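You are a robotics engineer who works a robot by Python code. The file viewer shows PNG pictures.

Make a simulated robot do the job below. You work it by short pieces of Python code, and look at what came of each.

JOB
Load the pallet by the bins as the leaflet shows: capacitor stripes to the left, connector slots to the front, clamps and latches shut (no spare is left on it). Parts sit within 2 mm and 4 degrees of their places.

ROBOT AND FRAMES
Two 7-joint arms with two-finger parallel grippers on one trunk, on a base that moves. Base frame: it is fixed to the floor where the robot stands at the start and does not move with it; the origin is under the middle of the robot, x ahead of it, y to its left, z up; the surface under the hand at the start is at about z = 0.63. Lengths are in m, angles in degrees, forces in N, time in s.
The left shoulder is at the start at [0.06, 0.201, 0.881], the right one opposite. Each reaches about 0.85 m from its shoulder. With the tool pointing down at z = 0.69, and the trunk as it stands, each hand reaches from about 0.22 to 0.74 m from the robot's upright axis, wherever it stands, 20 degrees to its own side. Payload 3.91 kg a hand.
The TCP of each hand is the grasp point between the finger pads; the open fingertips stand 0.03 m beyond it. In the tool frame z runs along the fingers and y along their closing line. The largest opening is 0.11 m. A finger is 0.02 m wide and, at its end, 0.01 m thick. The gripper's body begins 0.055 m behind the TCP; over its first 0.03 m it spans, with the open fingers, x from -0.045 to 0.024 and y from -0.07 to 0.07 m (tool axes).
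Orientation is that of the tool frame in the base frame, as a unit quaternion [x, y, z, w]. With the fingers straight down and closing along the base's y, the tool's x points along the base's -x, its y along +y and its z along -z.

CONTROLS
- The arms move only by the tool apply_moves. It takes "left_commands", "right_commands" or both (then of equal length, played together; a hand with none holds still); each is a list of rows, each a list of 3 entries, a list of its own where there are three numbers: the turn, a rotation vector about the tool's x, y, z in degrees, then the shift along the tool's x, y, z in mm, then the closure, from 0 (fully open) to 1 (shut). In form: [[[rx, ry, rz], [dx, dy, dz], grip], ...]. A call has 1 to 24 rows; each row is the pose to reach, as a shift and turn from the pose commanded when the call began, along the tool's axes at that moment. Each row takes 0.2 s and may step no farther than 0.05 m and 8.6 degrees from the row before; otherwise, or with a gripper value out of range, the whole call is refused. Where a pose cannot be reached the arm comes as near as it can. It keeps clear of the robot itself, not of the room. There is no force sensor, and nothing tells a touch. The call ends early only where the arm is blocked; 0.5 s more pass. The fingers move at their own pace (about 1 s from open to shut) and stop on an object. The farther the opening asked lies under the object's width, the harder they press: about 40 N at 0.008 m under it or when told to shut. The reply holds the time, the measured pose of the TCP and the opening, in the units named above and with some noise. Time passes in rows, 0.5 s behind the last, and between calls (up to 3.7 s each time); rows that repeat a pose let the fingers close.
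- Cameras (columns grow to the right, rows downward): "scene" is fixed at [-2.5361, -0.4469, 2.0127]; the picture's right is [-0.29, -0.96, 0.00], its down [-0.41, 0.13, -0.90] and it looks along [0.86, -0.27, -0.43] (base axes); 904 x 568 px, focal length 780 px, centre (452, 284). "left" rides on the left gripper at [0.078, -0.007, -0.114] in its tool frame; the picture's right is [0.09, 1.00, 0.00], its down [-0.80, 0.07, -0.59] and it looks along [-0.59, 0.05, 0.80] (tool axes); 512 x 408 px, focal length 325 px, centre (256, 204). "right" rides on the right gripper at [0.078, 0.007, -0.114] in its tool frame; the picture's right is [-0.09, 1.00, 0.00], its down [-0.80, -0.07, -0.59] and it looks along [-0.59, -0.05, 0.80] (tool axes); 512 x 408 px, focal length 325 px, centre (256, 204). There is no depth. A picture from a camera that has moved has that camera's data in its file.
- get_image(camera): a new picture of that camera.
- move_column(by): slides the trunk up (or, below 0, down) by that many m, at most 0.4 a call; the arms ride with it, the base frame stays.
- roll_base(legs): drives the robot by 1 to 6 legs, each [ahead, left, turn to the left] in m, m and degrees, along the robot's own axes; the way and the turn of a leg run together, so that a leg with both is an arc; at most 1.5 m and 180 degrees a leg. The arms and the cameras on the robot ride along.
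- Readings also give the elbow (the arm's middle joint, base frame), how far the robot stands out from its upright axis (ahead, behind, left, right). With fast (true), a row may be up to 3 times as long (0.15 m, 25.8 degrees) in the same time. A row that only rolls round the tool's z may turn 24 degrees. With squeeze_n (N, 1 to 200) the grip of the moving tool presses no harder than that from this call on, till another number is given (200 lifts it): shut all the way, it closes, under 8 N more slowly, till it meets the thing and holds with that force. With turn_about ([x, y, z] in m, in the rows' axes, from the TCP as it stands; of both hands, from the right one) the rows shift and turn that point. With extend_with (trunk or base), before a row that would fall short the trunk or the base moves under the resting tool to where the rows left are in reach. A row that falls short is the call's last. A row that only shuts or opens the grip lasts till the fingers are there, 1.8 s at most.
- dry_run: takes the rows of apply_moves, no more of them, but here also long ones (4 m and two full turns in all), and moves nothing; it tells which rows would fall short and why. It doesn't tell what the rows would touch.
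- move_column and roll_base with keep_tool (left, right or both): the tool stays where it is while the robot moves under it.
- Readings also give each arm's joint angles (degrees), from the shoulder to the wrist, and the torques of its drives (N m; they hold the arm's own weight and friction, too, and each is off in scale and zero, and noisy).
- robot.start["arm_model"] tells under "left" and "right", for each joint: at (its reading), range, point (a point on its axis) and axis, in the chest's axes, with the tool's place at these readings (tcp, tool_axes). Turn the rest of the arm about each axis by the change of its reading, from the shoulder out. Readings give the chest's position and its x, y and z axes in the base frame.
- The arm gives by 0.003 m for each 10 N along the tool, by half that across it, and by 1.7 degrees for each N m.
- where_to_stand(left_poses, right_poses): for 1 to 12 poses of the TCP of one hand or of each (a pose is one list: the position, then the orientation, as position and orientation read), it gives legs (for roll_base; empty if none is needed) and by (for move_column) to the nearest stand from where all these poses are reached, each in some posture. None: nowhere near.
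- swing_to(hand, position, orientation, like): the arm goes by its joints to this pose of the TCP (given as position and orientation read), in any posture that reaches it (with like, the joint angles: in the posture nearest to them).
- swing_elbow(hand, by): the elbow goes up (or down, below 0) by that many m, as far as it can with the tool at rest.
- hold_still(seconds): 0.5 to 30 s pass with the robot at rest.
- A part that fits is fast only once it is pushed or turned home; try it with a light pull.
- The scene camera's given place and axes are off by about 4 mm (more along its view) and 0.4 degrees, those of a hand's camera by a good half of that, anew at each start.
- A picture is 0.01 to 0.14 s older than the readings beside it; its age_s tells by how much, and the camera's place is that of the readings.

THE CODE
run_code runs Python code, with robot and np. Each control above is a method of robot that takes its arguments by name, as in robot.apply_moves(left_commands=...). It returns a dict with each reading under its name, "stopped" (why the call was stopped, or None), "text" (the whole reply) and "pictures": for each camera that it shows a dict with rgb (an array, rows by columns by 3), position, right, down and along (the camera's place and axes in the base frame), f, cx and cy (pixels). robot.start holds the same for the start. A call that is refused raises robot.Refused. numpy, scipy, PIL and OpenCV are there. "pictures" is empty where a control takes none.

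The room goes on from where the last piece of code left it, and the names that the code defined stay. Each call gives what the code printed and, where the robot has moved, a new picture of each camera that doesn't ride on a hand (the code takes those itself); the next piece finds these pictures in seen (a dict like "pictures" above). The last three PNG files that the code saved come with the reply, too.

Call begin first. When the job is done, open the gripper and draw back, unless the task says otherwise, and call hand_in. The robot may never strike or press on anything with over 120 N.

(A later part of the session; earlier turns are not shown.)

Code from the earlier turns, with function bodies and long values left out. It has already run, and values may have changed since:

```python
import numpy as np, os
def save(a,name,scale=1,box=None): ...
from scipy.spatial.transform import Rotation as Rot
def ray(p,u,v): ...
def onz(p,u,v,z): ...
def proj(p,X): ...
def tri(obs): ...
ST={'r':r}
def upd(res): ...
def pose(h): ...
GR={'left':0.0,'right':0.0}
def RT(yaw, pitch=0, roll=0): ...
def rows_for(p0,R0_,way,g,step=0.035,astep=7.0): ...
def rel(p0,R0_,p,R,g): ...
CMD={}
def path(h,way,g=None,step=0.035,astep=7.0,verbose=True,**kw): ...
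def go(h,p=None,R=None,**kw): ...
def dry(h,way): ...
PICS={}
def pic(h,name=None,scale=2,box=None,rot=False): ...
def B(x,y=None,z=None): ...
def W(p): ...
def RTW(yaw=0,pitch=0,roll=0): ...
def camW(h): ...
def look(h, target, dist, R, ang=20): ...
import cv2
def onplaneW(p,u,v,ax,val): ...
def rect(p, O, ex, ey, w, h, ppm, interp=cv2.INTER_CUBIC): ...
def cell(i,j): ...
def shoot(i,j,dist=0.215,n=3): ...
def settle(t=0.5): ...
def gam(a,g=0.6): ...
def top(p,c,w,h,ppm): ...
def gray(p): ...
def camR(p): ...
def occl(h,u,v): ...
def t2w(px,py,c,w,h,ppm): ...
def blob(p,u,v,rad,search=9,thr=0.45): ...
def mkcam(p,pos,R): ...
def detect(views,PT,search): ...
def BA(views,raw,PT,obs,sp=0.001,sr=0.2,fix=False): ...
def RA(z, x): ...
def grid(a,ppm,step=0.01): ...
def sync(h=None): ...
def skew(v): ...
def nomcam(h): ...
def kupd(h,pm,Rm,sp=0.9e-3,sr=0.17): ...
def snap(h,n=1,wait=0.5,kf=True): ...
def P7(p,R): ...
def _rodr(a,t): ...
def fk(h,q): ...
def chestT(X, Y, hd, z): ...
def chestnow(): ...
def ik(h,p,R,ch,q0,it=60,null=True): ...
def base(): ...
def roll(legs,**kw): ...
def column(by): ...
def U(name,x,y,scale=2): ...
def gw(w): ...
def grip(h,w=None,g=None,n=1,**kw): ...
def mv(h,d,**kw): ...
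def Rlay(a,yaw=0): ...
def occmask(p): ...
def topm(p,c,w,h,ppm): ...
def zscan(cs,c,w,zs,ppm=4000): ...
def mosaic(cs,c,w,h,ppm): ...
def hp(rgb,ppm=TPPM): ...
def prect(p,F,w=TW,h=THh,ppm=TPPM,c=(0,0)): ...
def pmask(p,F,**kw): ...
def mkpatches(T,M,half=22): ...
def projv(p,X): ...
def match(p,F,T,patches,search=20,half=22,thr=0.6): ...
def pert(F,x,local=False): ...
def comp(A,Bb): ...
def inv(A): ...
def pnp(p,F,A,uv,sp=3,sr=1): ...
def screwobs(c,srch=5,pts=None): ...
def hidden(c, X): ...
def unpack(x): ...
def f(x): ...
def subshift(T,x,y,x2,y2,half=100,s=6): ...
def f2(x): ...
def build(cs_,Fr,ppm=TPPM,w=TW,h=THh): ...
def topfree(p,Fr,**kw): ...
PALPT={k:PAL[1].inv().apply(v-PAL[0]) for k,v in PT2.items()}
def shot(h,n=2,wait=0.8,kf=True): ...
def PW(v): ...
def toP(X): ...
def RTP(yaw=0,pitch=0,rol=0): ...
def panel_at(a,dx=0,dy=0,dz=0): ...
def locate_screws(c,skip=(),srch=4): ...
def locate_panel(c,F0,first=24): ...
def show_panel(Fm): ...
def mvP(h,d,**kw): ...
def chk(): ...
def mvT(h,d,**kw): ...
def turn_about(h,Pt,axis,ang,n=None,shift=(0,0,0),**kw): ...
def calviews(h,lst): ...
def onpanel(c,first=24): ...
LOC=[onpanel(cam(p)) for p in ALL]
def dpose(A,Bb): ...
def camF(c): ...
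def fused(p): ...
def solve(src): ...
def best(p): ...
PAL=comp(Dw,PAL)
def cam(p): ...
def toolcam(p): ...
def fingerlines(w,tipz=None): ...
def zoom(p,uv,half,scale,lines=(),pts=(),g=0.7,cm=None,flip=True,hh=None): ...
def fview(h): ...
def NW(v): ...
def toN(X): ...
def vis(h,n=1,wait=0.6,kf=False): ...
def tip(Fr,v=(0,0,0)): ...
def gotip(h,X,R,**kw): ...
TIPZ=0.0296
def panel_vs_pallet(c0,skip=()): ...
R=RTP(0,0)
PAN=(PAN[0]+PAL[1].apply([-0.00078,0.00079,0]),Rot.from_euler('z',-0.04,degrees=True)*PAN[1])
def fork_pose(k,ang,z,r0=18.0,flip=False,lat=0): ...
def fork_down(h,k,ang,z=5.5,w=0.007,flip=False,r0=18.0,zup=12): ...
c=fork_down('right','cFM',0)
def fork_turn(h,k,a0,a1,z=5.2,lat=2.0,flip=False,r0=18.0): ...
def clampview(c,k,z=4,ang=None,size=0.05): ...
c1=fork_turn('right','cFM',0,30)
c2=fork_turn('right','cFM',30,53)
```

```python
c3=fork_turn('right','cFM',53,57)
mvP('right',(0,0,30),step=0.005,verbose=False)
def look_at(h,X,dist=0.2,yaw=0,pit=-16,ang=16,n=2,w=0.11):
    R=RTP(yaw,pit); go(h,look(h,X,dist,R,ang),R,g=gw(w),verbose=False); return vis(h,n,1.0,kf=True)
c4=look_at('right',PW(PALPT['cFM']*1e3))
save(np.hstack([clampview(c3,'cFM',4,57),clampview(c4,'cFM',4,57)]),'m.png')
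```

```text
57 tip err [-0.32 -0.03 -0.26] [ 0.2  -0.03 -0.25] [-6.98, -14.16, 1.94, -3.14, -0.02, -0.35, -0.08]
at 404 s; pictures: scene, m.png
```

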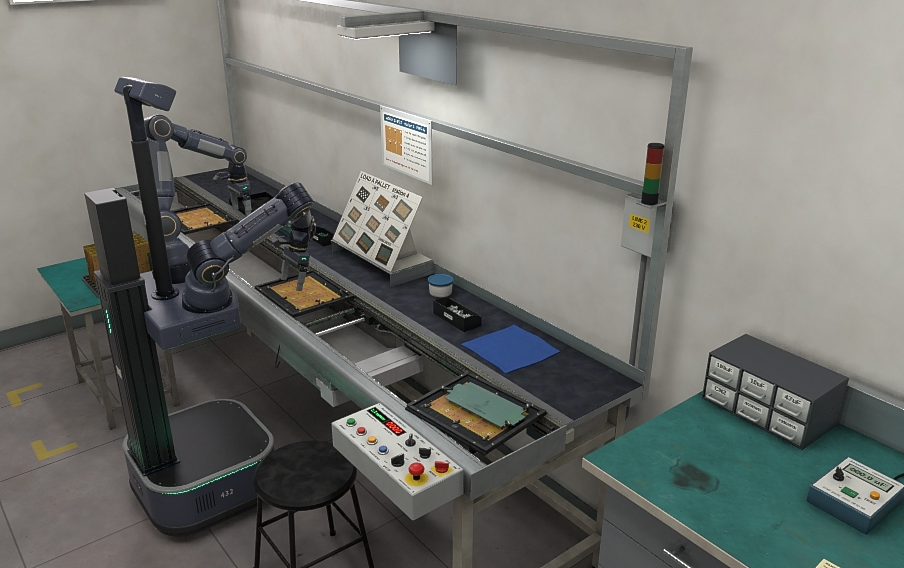

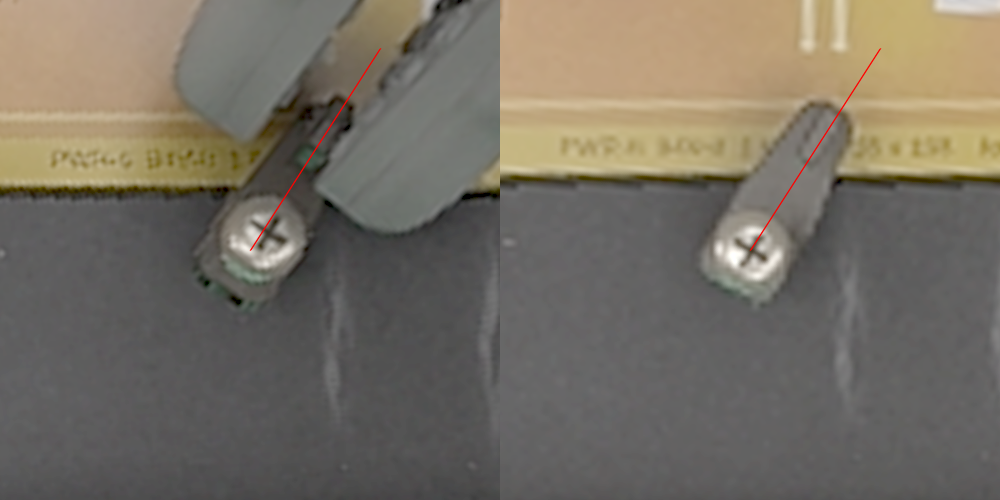

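```python
def do_clamp(h,k,a0,a1,flip=False,**kw):
    fork_down(h,k,a0,flip=flip,**kw); fork_turn(h,k,a0,a1,lat=1.4,flip=flip,z=kw.get('z',5.5)-0.2)
    go(h,*fork_pose(k,a1,kw.get('z',5.5),flip=flip),verbose=False); mvP(h,(0,0,35),step=0.006,verbose=False)
    c=look_at(h,PW(PALPT[k]*1e3)); return clampview(c,k,PALPT[k][2]*1e3-4.5,a1)
o=[do_clamp('right','cFM',59.5,55),do_clamp('right','cFL',0,63)]
save(np.hstack(o),'m.png')
```

```text
vis-cmd [-0.39 -0.24  0.15] 62
tip [  8.32 -75.21   5.67] want [  8.38 -75.95   5.5 ] 0.0065
55 tip err [-0.05  0.42  0.33] [-0.    0.14  0.11] [-6.75, -13.77, 1.73, -2.86, -0.03, -0.15, -0.08]
vis-cmd [-0.09  0.16  0.07] 43
tip [-93.06 -90.88   5.03] want [-92.79 -91.62   5.5 ] 0.0077
63 tip err [-1.72 -0.53  2.61] [ 0.06 -0.65  0.21] [-6.95, -15.9, 1.65, -3.88, -0.03, -0.17, -0.08]
at 433 s; pictures: scene, m.png
```

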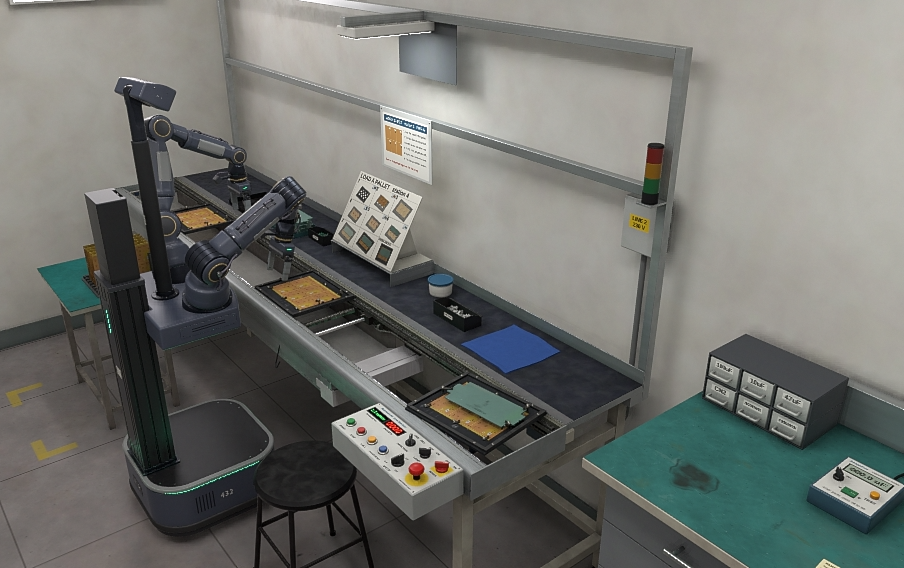

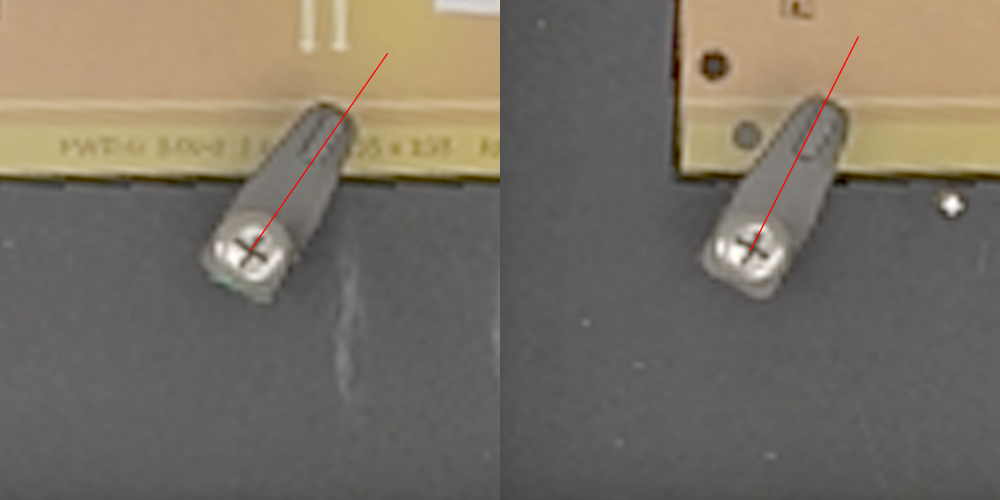

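```python
o=[do_clamp('right','cFR',180,73),do_clamp('right','cB',180,253,flip=True)]
save(np.hstack(o),'m.png')
```

```text
vis-cmd [ 0.37 -0.17 -0.94] 51
tip [ 90.4  -92.28   5.3 ] want [ 89.99 -91.56   5.5 ] 0.0065
73 tip err [ 1.02 -0.14 -0.45] [0.17 0.04 0.15] [-6.32, -13.37, 1.69, -2.45, -0.02, -0.02, -0.12]
vis-cmd [ 0.74  0.42 -0.38] 73
tip [-24.34  91.39   5.2 ] want [-24.74  91.16   5.5 ] 0.0078
253 tip err [ 0.42  0.22 -0.61] [-0.09  0.15 -0.28] [-8.78, -18.73, 2.58, -4.64, -0.02, -0.12, -0.08]
at 471 s; pictures: scene, m.png
```

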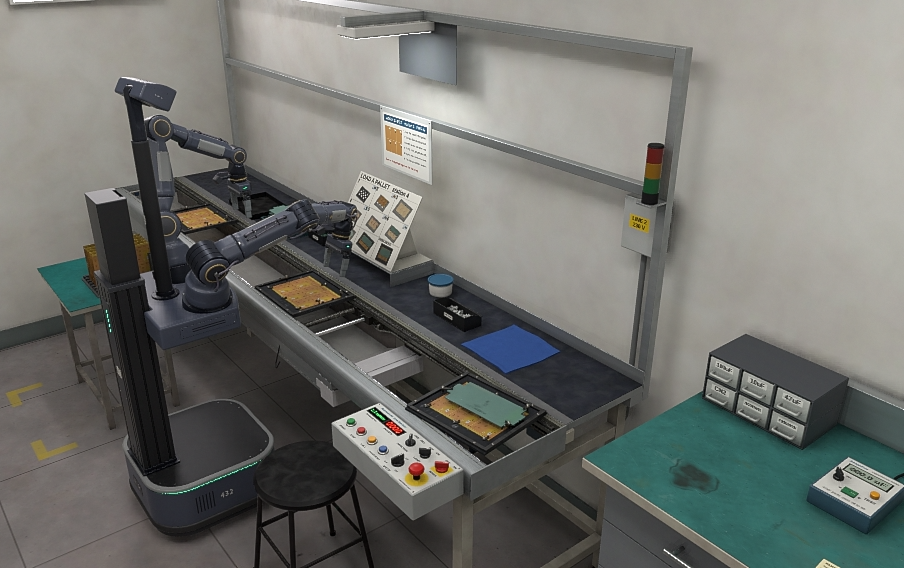

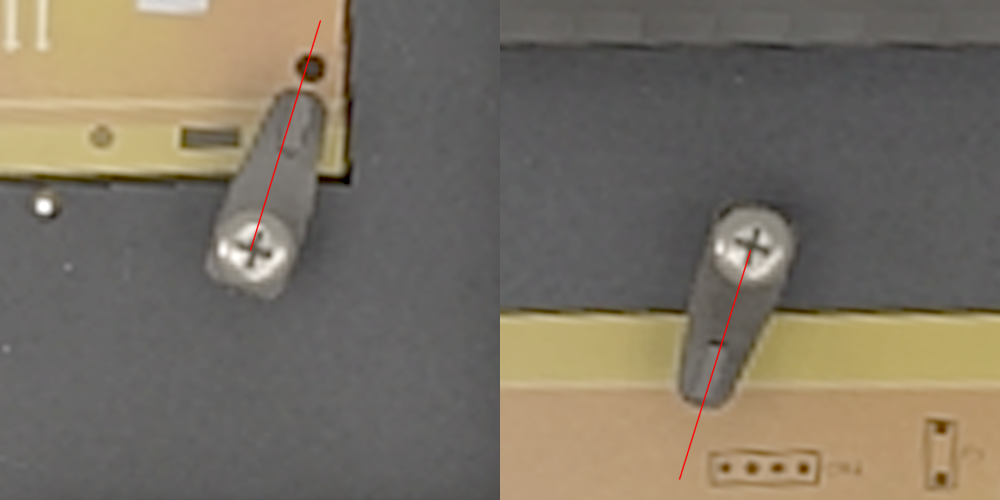

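```python
HV=[]
for (x,y,yaw) in [(-48,55,0),(-48,-20,-30),(30,-20,20),(30,55,-20),(105,55,30),(105,-20,0)]:
    HV.append(look_at('right',NW((x,y,0)),0.18,yaw,-8,16,3))
SITE=[(i,j) for j in (1,0) for i in (-1,0,1)]
def off(s): return np.array([s[0]*235/3,s[1]*77.0,0])
ims=[]
for c in HV+[q for q in LOC if False]:
    for s in SITE:
        o=(np.array([28,-15,0])+off(s))*1e-3; kw=dict(w=0.03,h=0.026,ppm=36000,c=o[:2])
        if topfree(c,PAN,**kw).mean()>0.999 and np.linalg.norm(c['position']-NW(o*1e3))<0.2: ims.append(prect(c,PAN,**kw).astype(float))
print(len(ims)); HI=np.mean(ims,0)
save(grid(np.clip((HI-40)*1.6,0,255),36000,0.002),'m.png')
```

```text
9
at 486 s; pictures: scene, m.png
```

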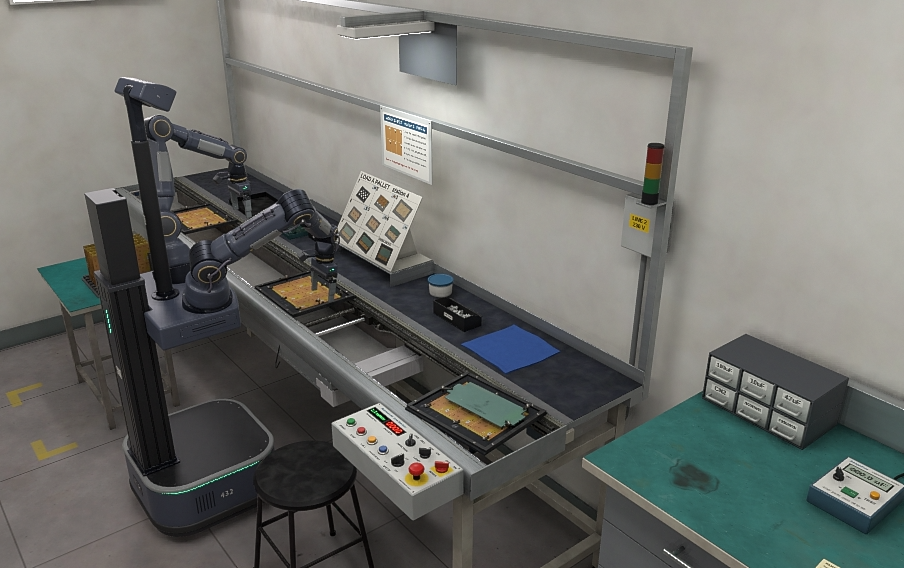

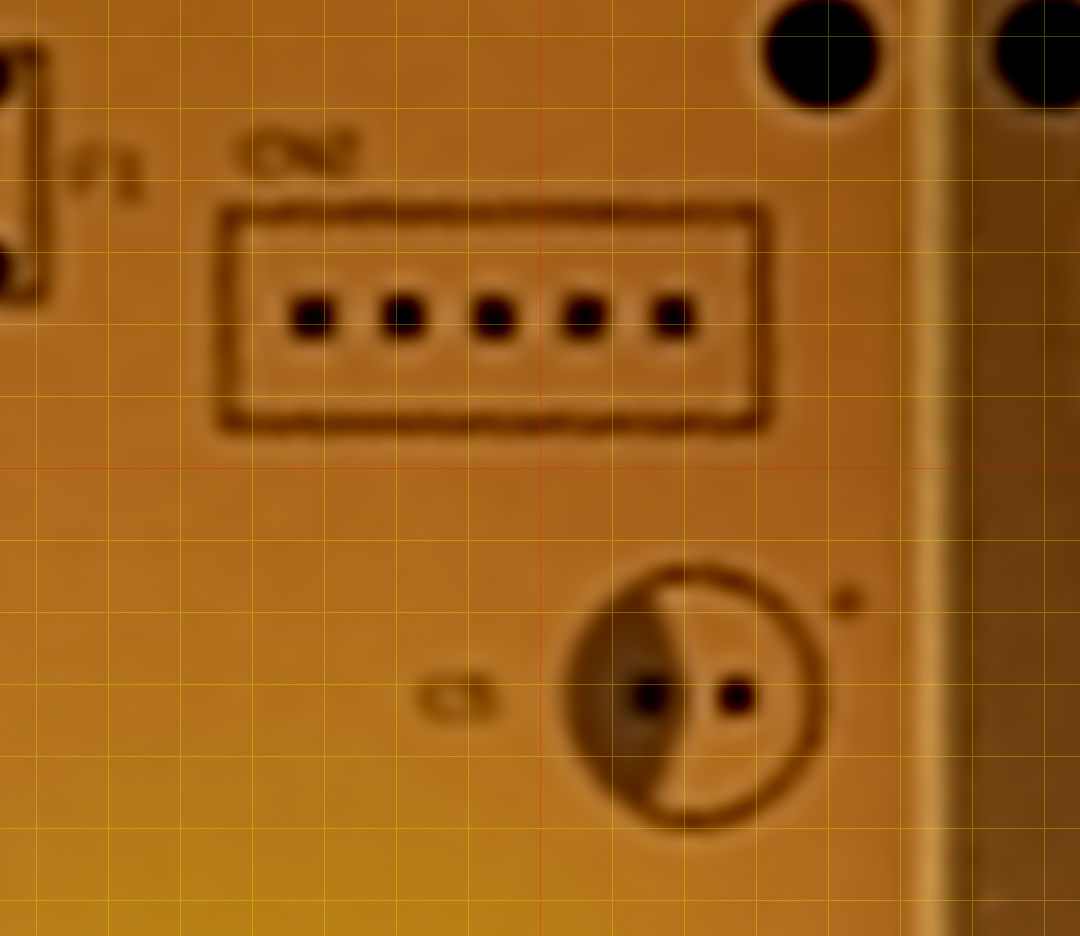

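```python
CAPXY=np.array([32.25,-21.33,0]); CONXY=np.array([26.72,-10.81,0])
R=RTP(0,0); gotip('right',NW((30,0,25)),R,g=gw(0.007),verbose=False); snap('right')
def st(h,tag=''):
    c=vis(h,1,0.5); print(tag,'err',np.round(toN(tip(c['tool']))-toN(tip(CMD[h])),2),np.round((c['tool'][1]*CMD[h][1].inv()).as_rotvec(degrees=True),2),'chest',ST['r']['chest position'][2],c['q']); return c
st('right');st('right','hold');st('right','hold')
for i in range(3): mvP('right',(0,0,0),verbose=False); st('right','zero')
for i in range(5): mvP('right',(0.1,0,0),verbose=False); st('right','x.1')
for i in range(5): mvP('right',(0,0,-0.2),verbose=False); st('right','z.2')
for i in range(5): mvP('right',(0,0,-1),verbose=False); st('right','z1')
for i in range(3): mvP('right',(0,0,-3),step=0.0003,verbose=False); st('right','z3slow')
```

```text
err [0.53 0.23 0.85] [ 0.03  0.08 -0.01] chest 1.0267 [7.6, 50.5, 27.9, 103.8, -56.8, 51.2, 56.7]
hold err [0.54 0.24 0.85] [ 0.03  0.08 -0.01] chest 1.0267 [7.6, 50.5, 27.9, 103.8, -56.8, 51.2, 56.7]
hold err [0.53 0.24 0.84] [ 0.03  0.08 -0.01] chest 1.0267 [7.6, 50.5, 27.9, 103.8, -56.8, 51.2, 56.7]
zero err [0.53 0.23 0.85] [ 0.03  0.08 -0.01] chest 1.0267 [7.6, 50.5, 27.9, 103.8, -56.8, 51.2, 56.7]
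zero err [0.54 0.24 0.85] [ 0.03  0.08 -0.01] chest 1.0267 [7.6, 50.5, 27.9, 103.8, -56.9, 51.2, 56.7]
zero err [0.52 0.23 0.85] [ 0.03  0.08 -0.01] chest 1.0267 [7.6, 50.5, 27.9, 103.8, -56.8, 51.2, 56.7]
x.1 err [0.44 0.23 0.85] [ 0.03  0.08 -0.01] chest 1.0267 [7.6, 50.5, 27.9, 103.8, -56.8, 51.2, 56.7]
x.1 err [0.01 0.51 0.56] [ 0.04  0.08 -0.  ] chest 1.0267 [7.5, 50.5, 27.8, 103.7, -56.9, 51.2, 56.8]
x.1 err [-0.05  0.55  0.55] [ 0.04  0.08 -0.01] chest 1.0267 [7.6, 50.5, 27.8, 103.7, -56.9, 51.2, 56.8]
x.1 err [-0.17  0.54  0.55] [ 0.04  0.08 -0.01] chest 1.0267 [7.6, 50.5, 27.8, 103.7, -56.9, 51.2, 56.8]
x.1 err [-0.27  0.53  0.55] [ 0.04  0.08 -0.01] chest 1.0267 [7.6, 50.5, 27.8, 103.7, -56.9, 51.2, 56.8]
z.2 err [0.28 0.71 0.08] [ 0.05  0.09 -0.  ] chest 1.0267 [7.6, 50.6, 27.8, 103.7, -56.9, 51.1, 56.7]
z.2 err [0.26 0.71 0.31] [ 0.05  0.08 -0.  ] chest 1.0267 [7.6, 50.6, 27.8, 103.7, -56.9, 51.1, 56.7]
z.2 err [ 0.17  0.08 -0.17] [0.05 0.08 0.  ] chest 1.0267 [7.6, 50.6, 27.7, 103.8, -57.0, 51.0, 56.8]
z.2 err [0.18 0.12 0.07] [ 0.04  0.08 -0.  ] chest 1.0267 [7.6, 50.6, 27.7, 103.8, -57.0, 51.0, 56.8]
z.2 err [0.17 0.12 0.26] [ 0.04  0.08 -0.  ] chest 1.0267 [7.6, 50.6, 27.7, 103.8, -57.0, 51.0, 56.8]
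z1 err [ 0.06 -0.03 -0.25] [0.06 0.08 0.  ] chest 1.0267 [7.5, 50.8, 27.5, 103.9, -57.2, 50.8, 57.0]
z1 err [-0.19 -0.1  -0.19] [0.05 0.09 0.  ] chest 1.0267 [7.5, 50.9, 27.4, 103.8, -57.3, 50.7, 57.1]
z1 err [0.35 0.11 0.15] [ 0.04  0.09 -0.  ] chest 1.0267 [7.5, 51.0, 27.4, 103.8, -57.3, 50.6, 57.0]
z1 err [-0.02  0.35 -0.14] [ 0.03  0.08 -0.01] chest 1.0267 [7.5, 51.2, 27.2, 103.7, -57.4, 50.5, 57.1]
z1 err [-0.13 -0.29  0.22] [ 0.02  0.09 -0.01] chest 1.0267 [7.4, 51.2, 27.2, 103.9, -57.5, 50.4, 57.2]
z3slow err [0.17 0.07 0.19] [ 0.04  0.1  -0.01] chest 1.0267 [7.4, 51.5, 26.9, 103.8, -57.8, 50.0, 57.3]
z3slow err [ 0.21 -0.14  0.46] [ 0.05  0.1  -0.02] chest 1.0267 [7.4, 51.9, 26.6, 103.8, -58.1, 49.7, 57.5]
z3slow err [0.   0.32 0.06] [ 0.04  0.1  -0.02] chest 1.0267 [7.3, 52.3, 26.2, 103.7, -58.4, 49.3, 57.7]
at 514 s; pictures: scene
```

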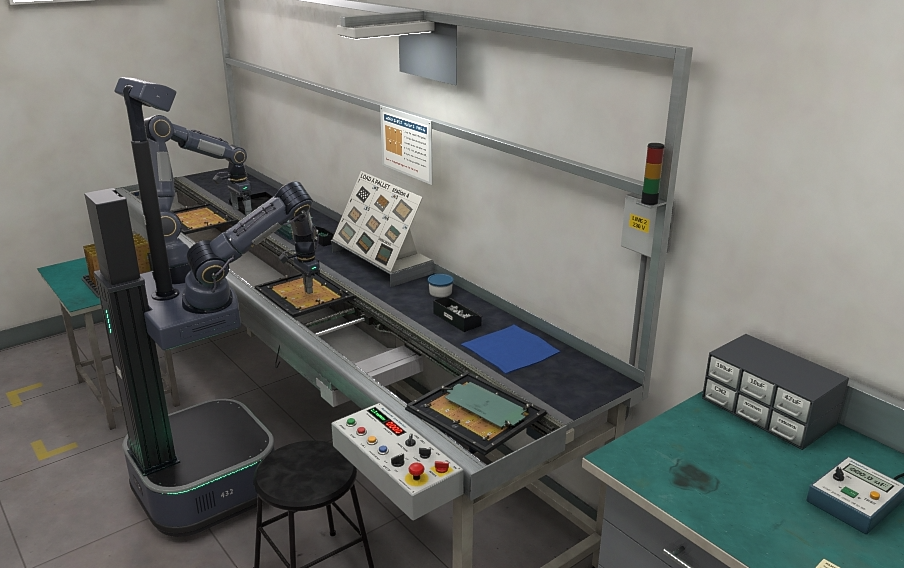

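```python
gotip('right',NW((60,0,150)),RTP(0,0),verbose=False,g=0)
go('right',B(0.33,0.62,1.02),RTW(0,0),verbose=False)
column(0.04)
def stand(X,Y,hd=0):
    b=base(); a=np.radians(b[2]); d=np.array([X-b[0],Y-b[1]])
    ah=d@[-np.sin(a),np.cos(a)]; lf=d@[-np.cos(a),-np.sin(a)]
    legs=[[ah,lf,0]]
    if abs(hd-b[2])>1.5: legs.append([0,0,hd-b[2]])
    return roll(legs)
stand(-0.07,0.35)
R=RTW(0,0)
go('left',B(-0.29,0.9,1.0),R,verbose=False); snap('left')
go('left',look('left',B(-0.285,1.02,0.77),0.26,R,20),R)
c=shot('left',3); PICS['cb1']=c; save(gam(c['rgb'],0.7)[::-1,::-1],'m.png',3,(56,140,456,408))
```

```text
chest [0.0235, -0.2293, 1.0669] None
base [-0.0669  0.3475 -0.4   ] None
left at [ 0.6409 -0.8328  0.9007] err mm [0.8 0.2 0.4] rot [-0.32 -0.06 -0.21] w 0.11 q [-3.5, 64.0, -12.7, 45.8, -9.2, 70.0, 1.2]
at 525 s; pictures: scene, m.png
```

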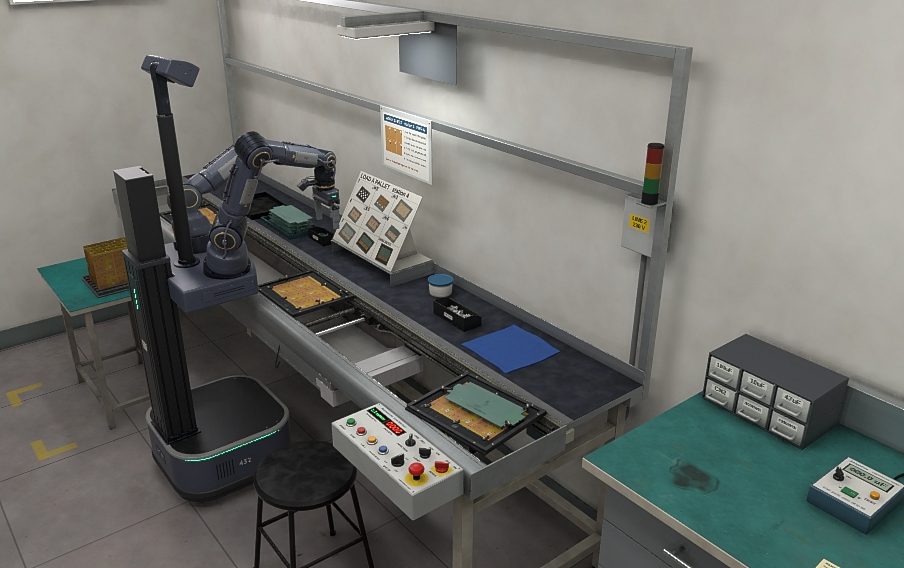

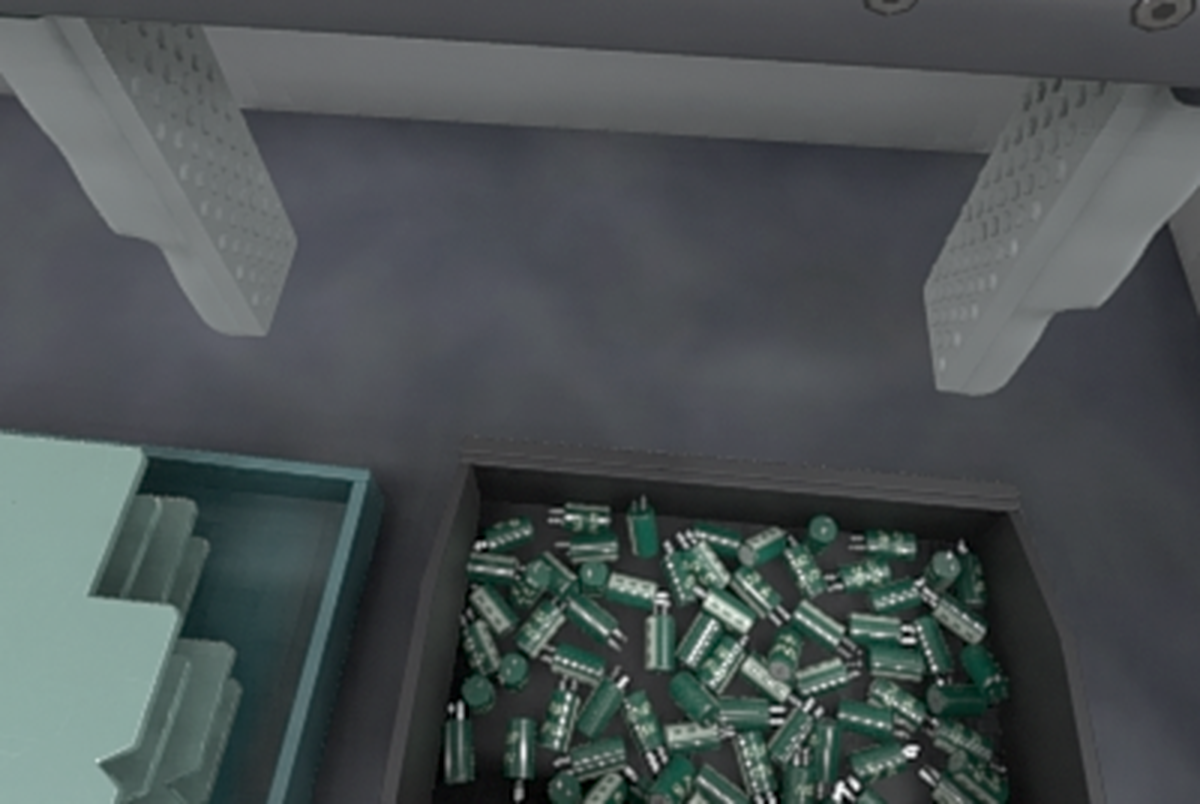

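```python
CB=[c]
BC=np.array([-0.27,0.97,0.765])
for yaw,pit,dist in [(0,-16,0.25),(45,0,0.25),(-45,0,0.25),(0,15,0.25)]:
    R=RTW(yaw,pit); tp=look('left',B(BC),dist,R,20); print(W(tp)); go('left',tp,R,verbose=False); CB.append(shot('left',3))
ims=[gam(top(c,[BC[0],BC[1],0.765],0.18,0.13,3600),0.6) for c in CB[1:]]
save(np.vstack([np.hstack(ims[:2]),np.hstack(ims[2:])]),'m.png')
```

```text
[-0.277   0.9961  0.8833]
[-0.2696  0.9597  0.8859]
[-0.2803  0.9696  0.8859]
[-0.277   0.9315  0.8799]
at 537 s; pictures: scene, m.png
```

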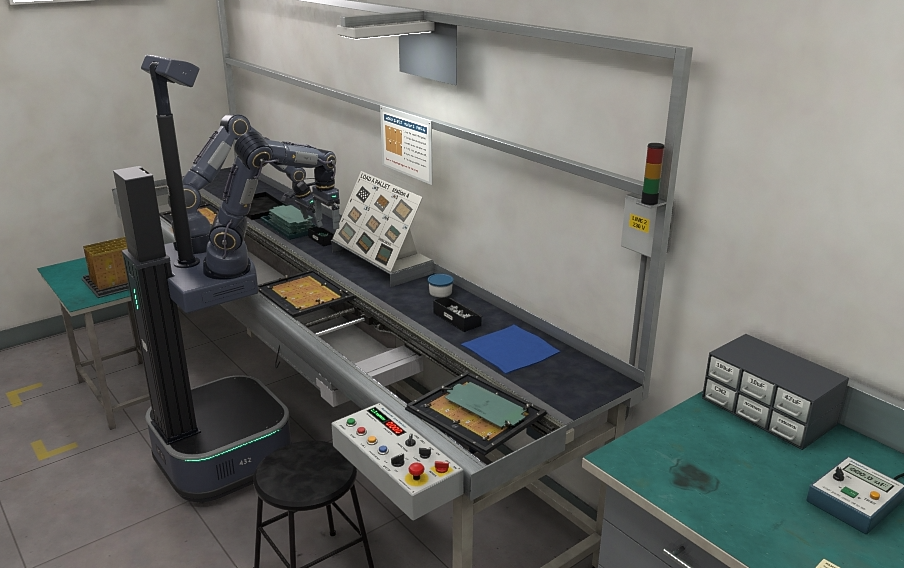

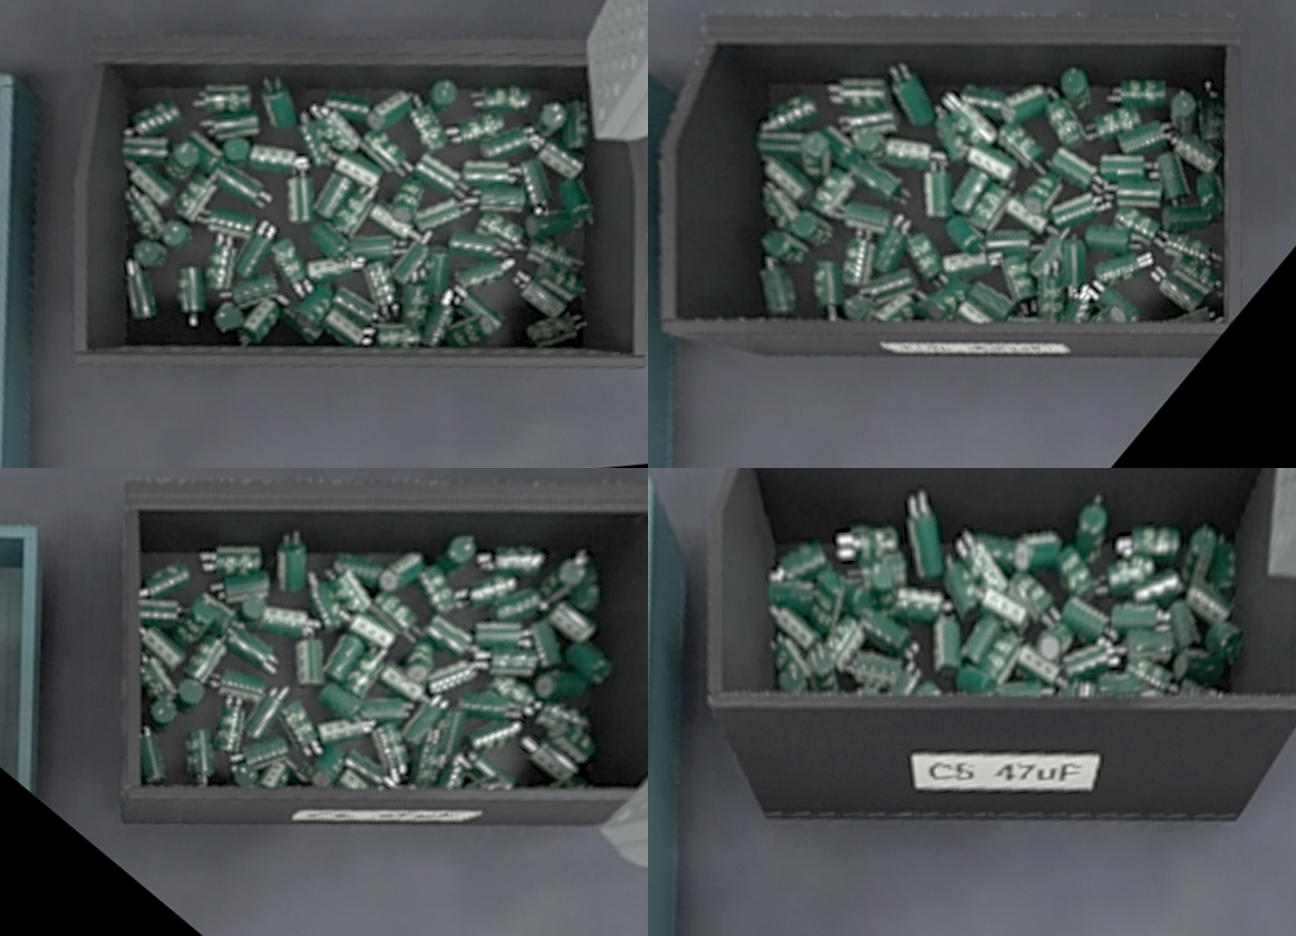

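```python
def RO(c,px,py,cen,w,h,ppm): return (c,*proj(c,B(t2w(px,py,cen,w,h,ppm))))
cen_=[BC[0],BC[1],0.765]
def T4(*l):
    X,e=tri([RO(CB[i],x,y,cen_,0.18,0.13,3600) for i,x,y in l]); print(W(X),e)
T4((1,76,352),(2,16,321),(3,124,321),(4,61,226))
T4((1,641,357),(2,584,322))
T4((1,101,62),(2,62,43),(3,126,39))
T4((2,120,355),(3,122,352),(4,118,350))
def sweep(cs,cen,w,h,zs,ppm=4000,win=2.2):
    cost=[];cols=[]
    for z in zs:
        I=np.array([gam(top(c,[cen[0],cen[1],z],w,h,ppm),0.6) for c in cs],np.float32)
        ref=I[0]; d=np.minimum(np.abs(I[1:]-ref).mean(-1),35)
        d=np.array([cv2.GaussianBlur(x,(0,0),win*ppm/2000) for x in d]); d=np.sort(d,0)[:max(2,len(d)-1)].mean(0)
        cost.append(d)
    cost=np.array(cost); i=cost.argmin(0); return zs[i],cost
def refsweep(cs,box,zs,up=2,win=3.0,keep=None):
    # depth for each pixel of cs[0] inside box (u0,v0,u1,v1)
    c=cs[0];u0,v0,u1,v1=box
    uu,vv=np.meshgrid(np.arange(u0,u1,1/up)+0.5/up,np.arange(v0,v1,1/up)+0.5/up)
    D=c['along']+c['right']*((uu-c['cx'])/c['f'])[...,None]+c['down']*((vv-c['cy'])/c['f'])[...,None]
    ims=[gam(q['rgb'],0.6).astype(np.float32) for q in cs]
    ref=cv2.remap(ims[0],(uu-.5).astype(np.float32),(vv-.5).astype(np.float32),cv2.INTER_CUBIC); cost=[]
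    def nrm(a):
        m=cv2.GaussianBlur(a,(0,0),win*up); s=np.sqrt(cv2.GaussianBlur(((a-m)**2).mean(-1),(0,0),win*up)+30); return (a-m)/s[...,None]
    rn=nrm(ref)
    for z in zs:
        X=c['position']+D*((z-c['position'][2])/D[...,2])[...,None]; d=[]
        for q,im in zip(cs[1:],ims[1:]):
            uv=(projv(q,X)-.5).astype(np.float32); a=cv2.remap(im,uv[...,0],uv[...,1],cv2.INTER_LINEAR)
            e=np.minimum(np.abs(nrm(a)-rn).mean(-1),1.2)+np.minimum(np.abs(a-ref).mean(-1),40)/40
            d.append(cv2.GaussianBlur(e,(0,0),win*up*0.6))
        cost.append(np.sort(d,0)[:keep or max(2,len(d)-1)].mean(0))
    cost=np.array(cost); Z=zs[cost.argmin(0)]
    X=c['position']+D*((Z-c['position'][2])/D[...,2])[...,None]
    return ref,Z,X,cost.min(0)
def boxof(c,pts,m=0):
    uv=projv(c,np.array(pts)); return (int(uv[:,0].min())-m,max(0,int(uv[:,1].min())-m),int(uv[:,0].max())+m,int(uv[:,1].max())+m)
def cmap(Z,lo,hi): return cv2.applyColorMap(np.clip((Z-lo)/(hi-lo)*255,0,255).astype(np.uint8),cv2.COLORMAP_TURBO)[...,::-1]
bx=boxof(CB[1],[B(-0.27+a,0.975+b,0.765) for a in(-.07,.07) for b in(-.04,.04)])
ref,Z,X,cs_=refsweep([CB[1],CB[0],CB[2],CB[3],CB[4]],bx,np.arange(0.745,0.785,0.0005),3)
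green=(ref[...,1]>ref[...,0]+8)|(ref.mean(-1)>130)
print(np.percentile(Z[green],[2,10,25,50,75,90,98]))
save(np.vstack([ref[::-1,::-1].clip(0,255),(cmap(Z,0.755,0.78)*green[...,None])[::-1,::-1]]),'m.png',1.8)
```

```text
[-0.3269  0.9386  0.8101] [array([ 0.7, -0.7]), array([-0.4,  0.1]), array([0.1, 1. ]), array([ 0. , -0.5])]
[-0.1991  0.9378  0.8141] [array([ 0.3, -0.5]), array([-0.7,  0.1])]
[-0.3257  1.0096  0.7936] [array([ 1.2, -0.2]), array([-0.9, -0. ]), array([-0.7, -0. ])]
[-0.3263  0.9366  0.7666] [array([-0.2,  0.8]), array([-0.2, -0.6]), array([-0.6, -0.3])]
[0.7545 0.7735 0.775  0.776  0.7785 0.781  0.784 ]
at 537 s; pictures: m.png
```

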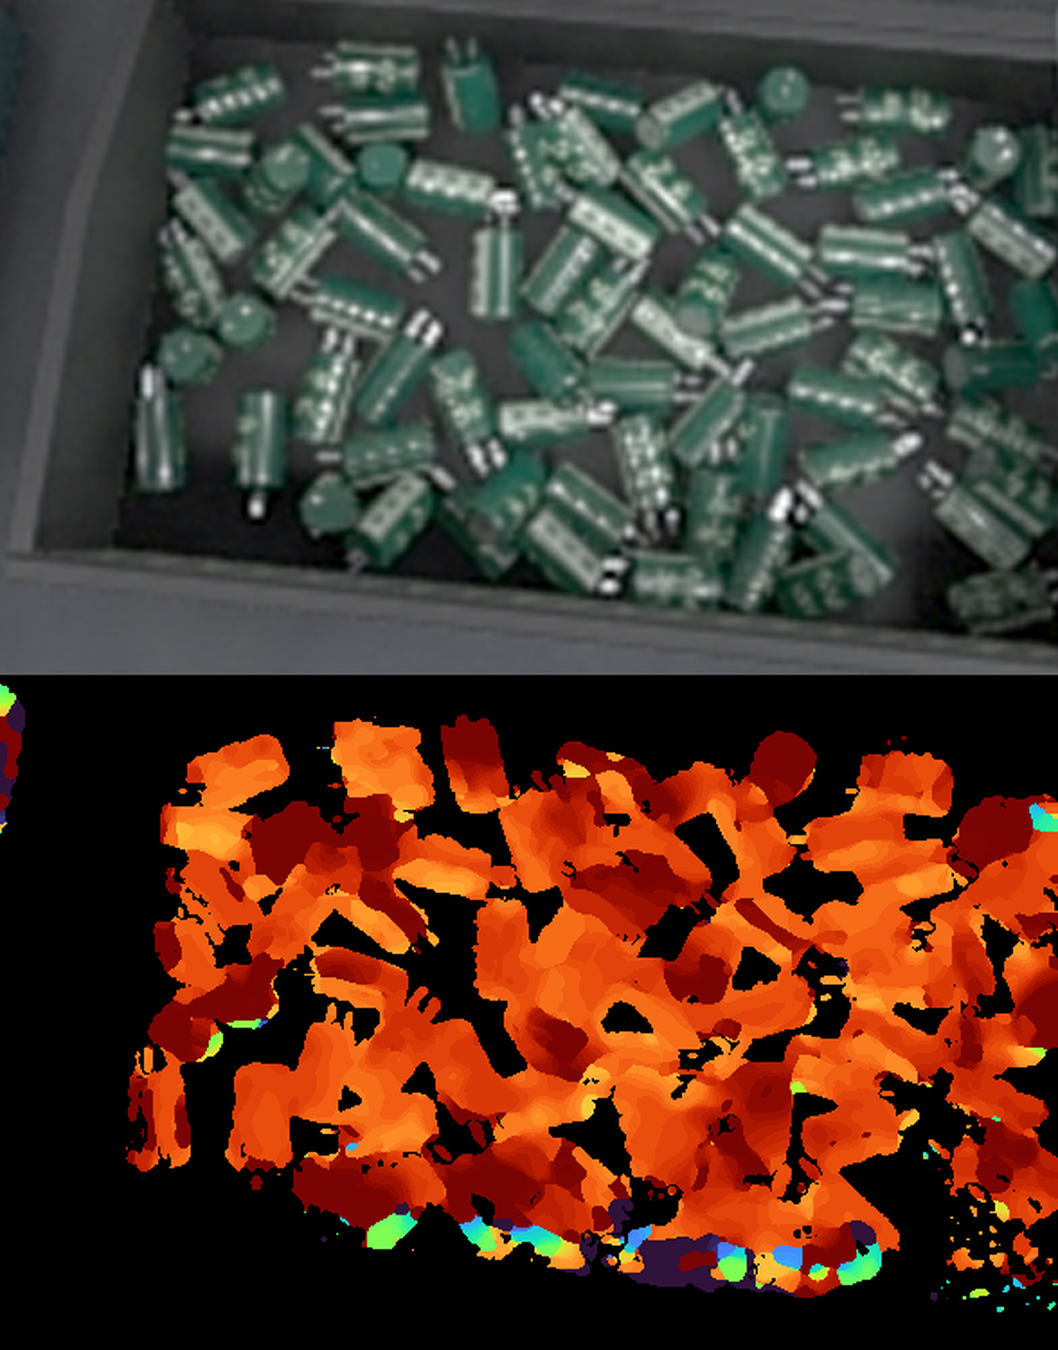

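```python
BINC=np.array([-0.263,0.974,0.7725]); BW,BH=0.13,0.076
def binviews(h,cen,spec=((0,-16,0.205),(35,-3,0.21),(-35,-3,0.21)),n=2):
    out=[]
    for yaw,pit,dist in spec:
        R=RTW(yaw,pit); tp=look(h,B(cen),dist,R,19); go(h,tp,R,verbose=False,g=0); out.append(shot(h,n))
    return out
def labelgrid(a,cen,ppm,step=10):
    a=np.ascontiguousarray(np.clip(a,0,255).astype(np.uint8)).copy();H,Wd=a.shape[:2];o=a.copy()
    xs=np.arange(np.ceil((cen[0]*1e3-Wd/2/ppm*1e3)/step)*step,cen[0]*1e3+Wd/2/ppm*1e3,step); ys=np.arange(np.ceil((cen[1]*1e3-H/2/ppm*1e3)/step)*step,cen[1]*1e3+H/2/ppm*1e3,step)
    for X in xs:
        x=int(round(Wd/2+(X*1e-3-cen[0])*ppm)); cv2.line(o,(x,0),(x,H),(255,255,0),1)
    for Y in ys:
        y=int(round(H/2-(Y*1e-3-cen[1])*ppm)); cv2.line(o,(0,y),(Wd,y),(255,255,0),1)
    a=cv2.addWeighted(a,0.8,o,0.2,0)
    for X in xs: cv2.putText(a,'%d'%X,(int(Wd/2+(X*1e-3-cen[0])*ppm)+2,12),0,0.42,(255,255,0),1,cv2.LINE_AA)
    for Y in ys: cv2.putText(a,'%d'%Y,(2,int(H/2-(Y*1e-3-cen[1])*ppm)-2),0,0.42,(255,255,0),1,cv2.LINE_AA)
    return a
def ortho(cs,cen,w,h,zs,ppm=10000,fg=None,win=2.5,keep=None):
    bx=boxof(cs[0],[B(cen[0]+a*w/2,cen[1]+b*h/2,z) for a in(-1,1) for b in(-1,1) for z in (zs[0],zs[-1])])
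    ref,Z,X,cost=refsweep(cs,bx,zs,3,win,keep)
    q=dict(cs[0]); 
    # resample the height picture like the colour picture, on the plane cen[2]
    nx,ny=int(w*ppm),int(h*ppm); a=cen[0]+(np.arange(nx)-nx/2)/ppm; b=cen[1]-(np.arange(ny)-ny/2)/ppm
    P=B(np.stack(np.broadcast_arrays(a[None,:],b[:,None],cen[2]),-1).reshape(-1,3)).reshape(ny,nx,3)
    uv=((projv(cs[0],P)-bx[:2])*3-.5).astype(np.float32)
    col=cv2.remap(ref,uv[...,0],uv[...,1],cv2.INTER_CUBIC); Zr=cv2.remap(Z.astype(np.float32),uv[...,0],uv[...,1],cv2.INTER_NEAREST)
    return col,Zr
def isgreen(col): return (col[...,1]>col[...,0]+9)|(col.mean(-1)>135)
CB2=binviews('left',BINC); print([np.round(W(tip(c['tool'])),3) for c in CB2])
col,Zr=ortho(CB2+CB[2:4],BINC,BW,BH,np.arange(0.768,0.790,0.0005))
hm=cmap(Zr,0.770,0.786)*isgreen(col)[...,None]
save(np.vstack([labelgrid(col*1.15,BINC,10000),labelgrid(hm*0.6+col*0.4,BINC,10000)]),'m.png')
```

```text
[array([-0.27 ,  0.999,  0.818]), array([-0.276,  0.98 ,  0.827]), array([-0.262,  0.988,  0.827])]
at 545 s; pictures: scene, m.png
```

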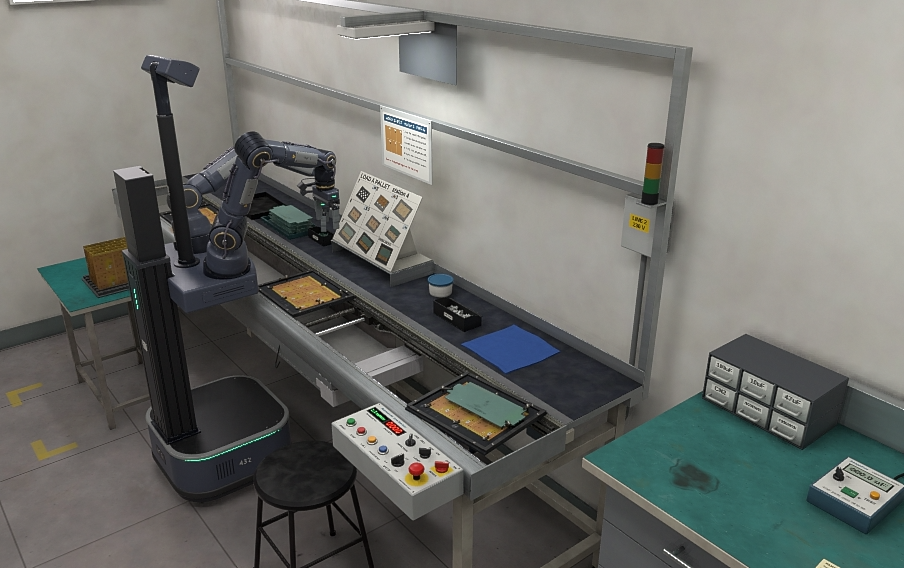

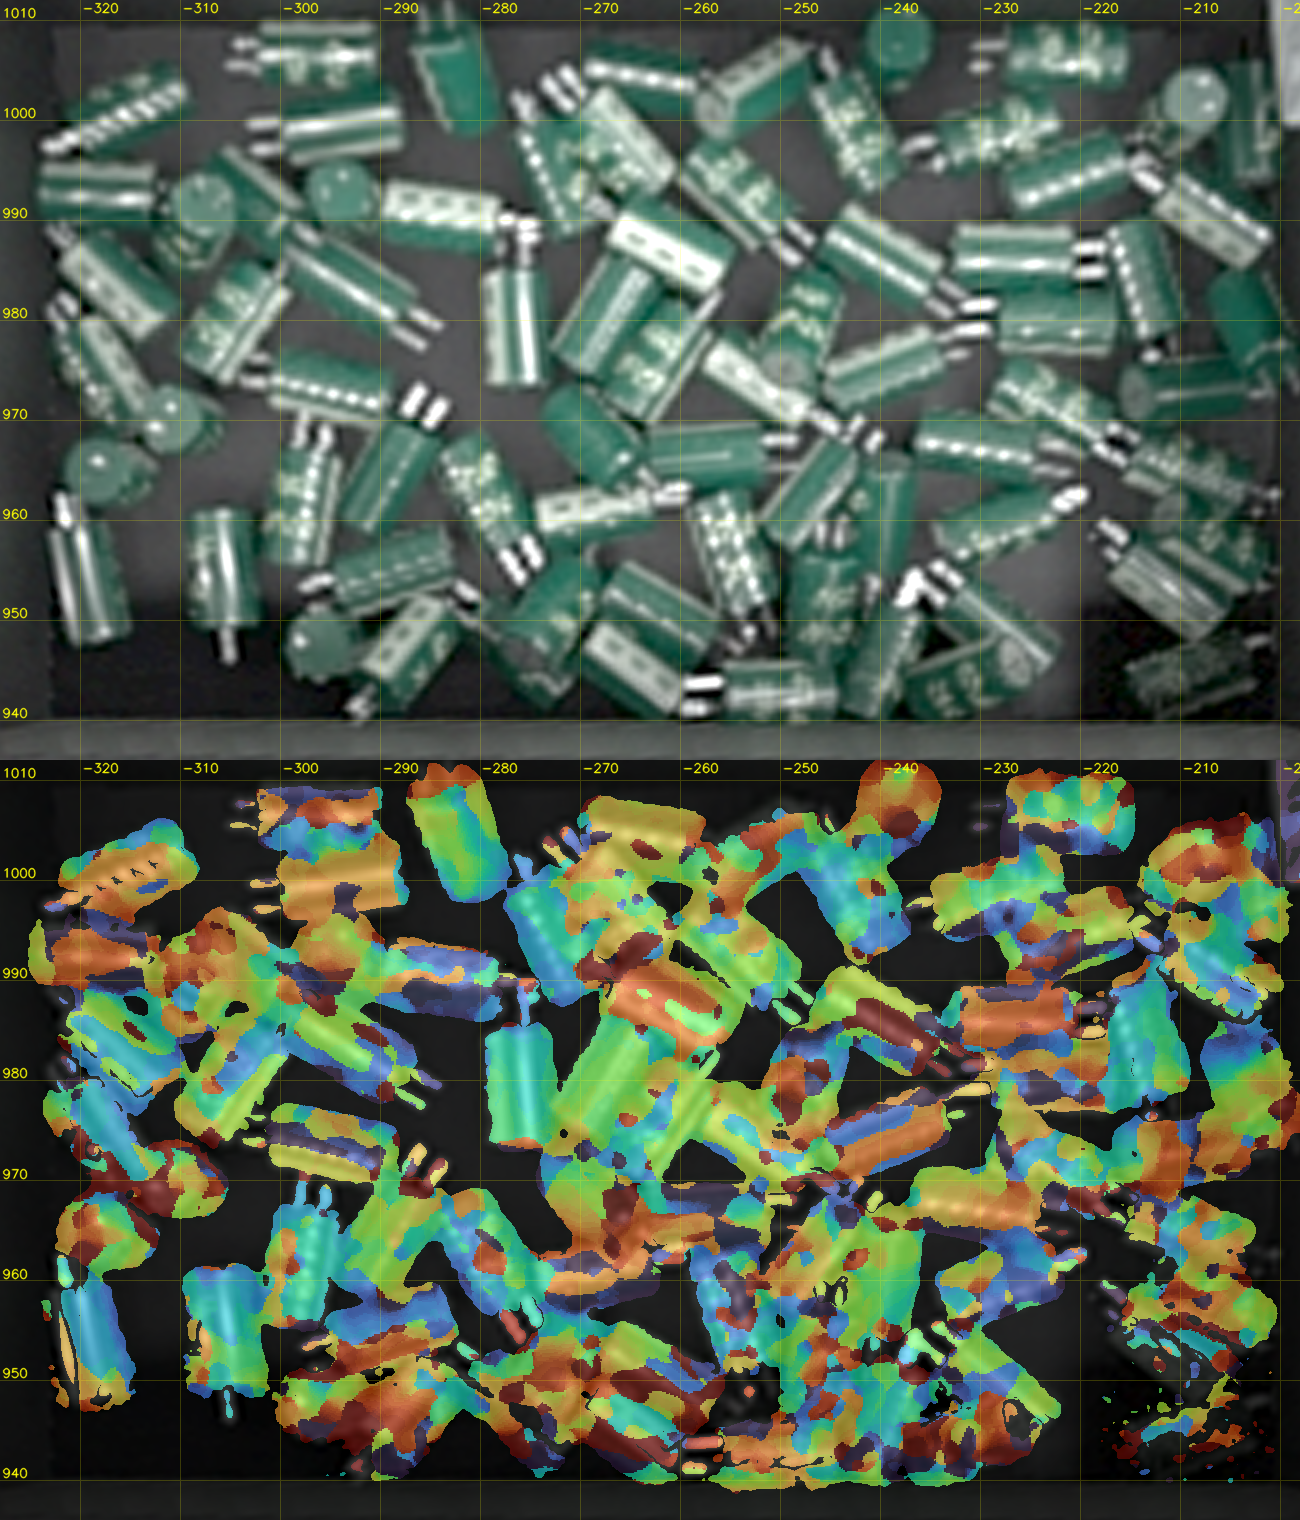

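```python
for c in CB+CB2:
    print(np.round(dpose(c['tcp'],c['cmd']),2),c['q'])
```

```text
[-0.42  0.19  0.15  0.22 -0.05 -0.12] [-3.6, 63.9, -12.7, 45.9, -9.2, 69.9, 1.2]
[-1.43 -0.36 -0.07  0.13  0.3   0.19] [-1.5, 79.1, -12.3, 19.6, -8.0, 97.0, 0.9]
[-0.28  0.95 -0.   -0.15  0.12  0.02] [-11.1, 58.2, -20.9, 64.3, -2.9, 59.3, 46.6]
[-1.04  0.43  0.62 -0.2   0.05  0.15] [-0.5, 57.8, -2.0, 61.0, -20.9, 62.7, -35.2]
[-0.58  0.55  0.18  0.09 -0.11  0.05] [-9.9, 47.2, -16.1, 88.1, -15.0, 30.9, 9.9]
[ 0.15 -1.26  0.92  0.99  0.06 -0.02] [0.0, 86.3, -10.9, 10.8, -9.0, 97.5, 0.6]
[-0.45 -3.28  0.49  0.71  0.05  0.09] [-5.5, 63.6, -16.0, 56.3, -4.7, 61.9, 36.1]
[-0.07 -2.38  1.39  0.78 -0.12  0.08] [-2.7, 65.3, -4.3, 53.1, -19.6, 65.1, -24.6]
at 545 s; pictures: none, as the robot has not moved
```

```python
print('leg foot',W(onz(*U('k3',836,612),0)))
class Short(Exception): pass
def reachable(h,p,R,q0=None):
    q,e,mg,el=ik(h,np.array(p),R,chestnow(),q0 if q0 is not None else ST['r'][h+'_joint angles'],40); return e<1e-3 and q[3]>16 and mg>2,q
def path(h,way,g=None,step=0.035,astep=7.0,verbose=False,**kw):
    if g is None: g=GR[h]
    GR[h]=g
    p0,R0_=CMD[h]
    rows=rows_for(p0,R0_,way,g,step,astep)
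    while rows:
        ch,rows=rows[:24],rows[24:]
        res=upd(robot.apply_moves(**{h+'_commands':[rel(p0,R0_,p,R,g) for p,R in ch]},**kw))
        p0,R0_=ch[-1]; CMD[h]=(p0,R0_)
        pm,Rm=pose(h)
        odd=[l for l in res['text'].split('\n') if l.split(':')[0] not in res]
        if res['stopped'] or odd or np.linalg.norm(pm-p0)>0.01:
            print('STOP',res['stopped'],odd,np.round(W(pm-p0)*1e3,1),res[h+'_joint angles']); settle(); sync(h); raise Short()
    if verbose: print(h,'at',W(pm),'w',res[h+'_width'],'q',res[h+'_joint angles'])
    return res
sync('left')
mv('left',(0,-0.06,0.1),verbose=True)
stand(-0.07,0.38)
for d in ((0,0,-0.02),(0.0,0,0.02),(0,0.01,-0.02)): mv('left',d); snap('left')
CB2=binviews('left',BINC,((0,-16,0.215),(40,-3,0.215),(-40,-3,0.215),(0,2,0.215))); print([np.round(W(tip(c['tool'])),3) for c in CB2])
for c in CB2: print(np.round(dpose(c['tcp'],c['cmd']),2),c['q'])
col,Zr=ortho(CB2,BINC,BW,BH,np.arange(0.768,0.790,0.0005))
hm=cmap(Zr,0.770,0.786)*isgreen(col)[...,None]
save(np.vstack([labelgrid(col*1.15,BINC,10000),labelgrid(hm*0.6+col*0.4,BINC,10000)]),'m.png')
```

```text
leg foot [0.0086 1.0846 0.    ]
left at [-0.2613  0.9275  0.9576] w 0.11 q [-7.3, 47.0, -4.5, 70.4, -19.8, 67.3, -21.7]
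base [-0.0737  0.3784  0.    ] None
[array([-0.27 ,  0.998,  0.828]), array([-0.276,  0.978,  0.831]), array([-0.261,  0.987,  0.832]), array([-0.27 ,  0.98 ,  0.832])]
[-0.02  1.28 -0.37 -0.05  0.02 -0.14] [-2.3, 74.2, -9.6, 35.4, -10.4, 86.6, 3.4]
[ 0.35 -0.31 -0.84  0.03  0.14  0.06] [-7.6, 58.8, -17.3, 66.5, -4.1, 57.5, 41.4]
[ 0.47  0.2   0.1  -0.25 -0.    0.09] [-2.8, 60.4, -2.5, 63.1, -22.5, 61.7, -26.0]
[-0.94  0.06 -0.7  -0.04  0.19  0.05] [-5.9, 56.3, -10.7, 71.1, -14.3, 51.9, 8.8]
at 562 s; pictures: scene, m.png
```

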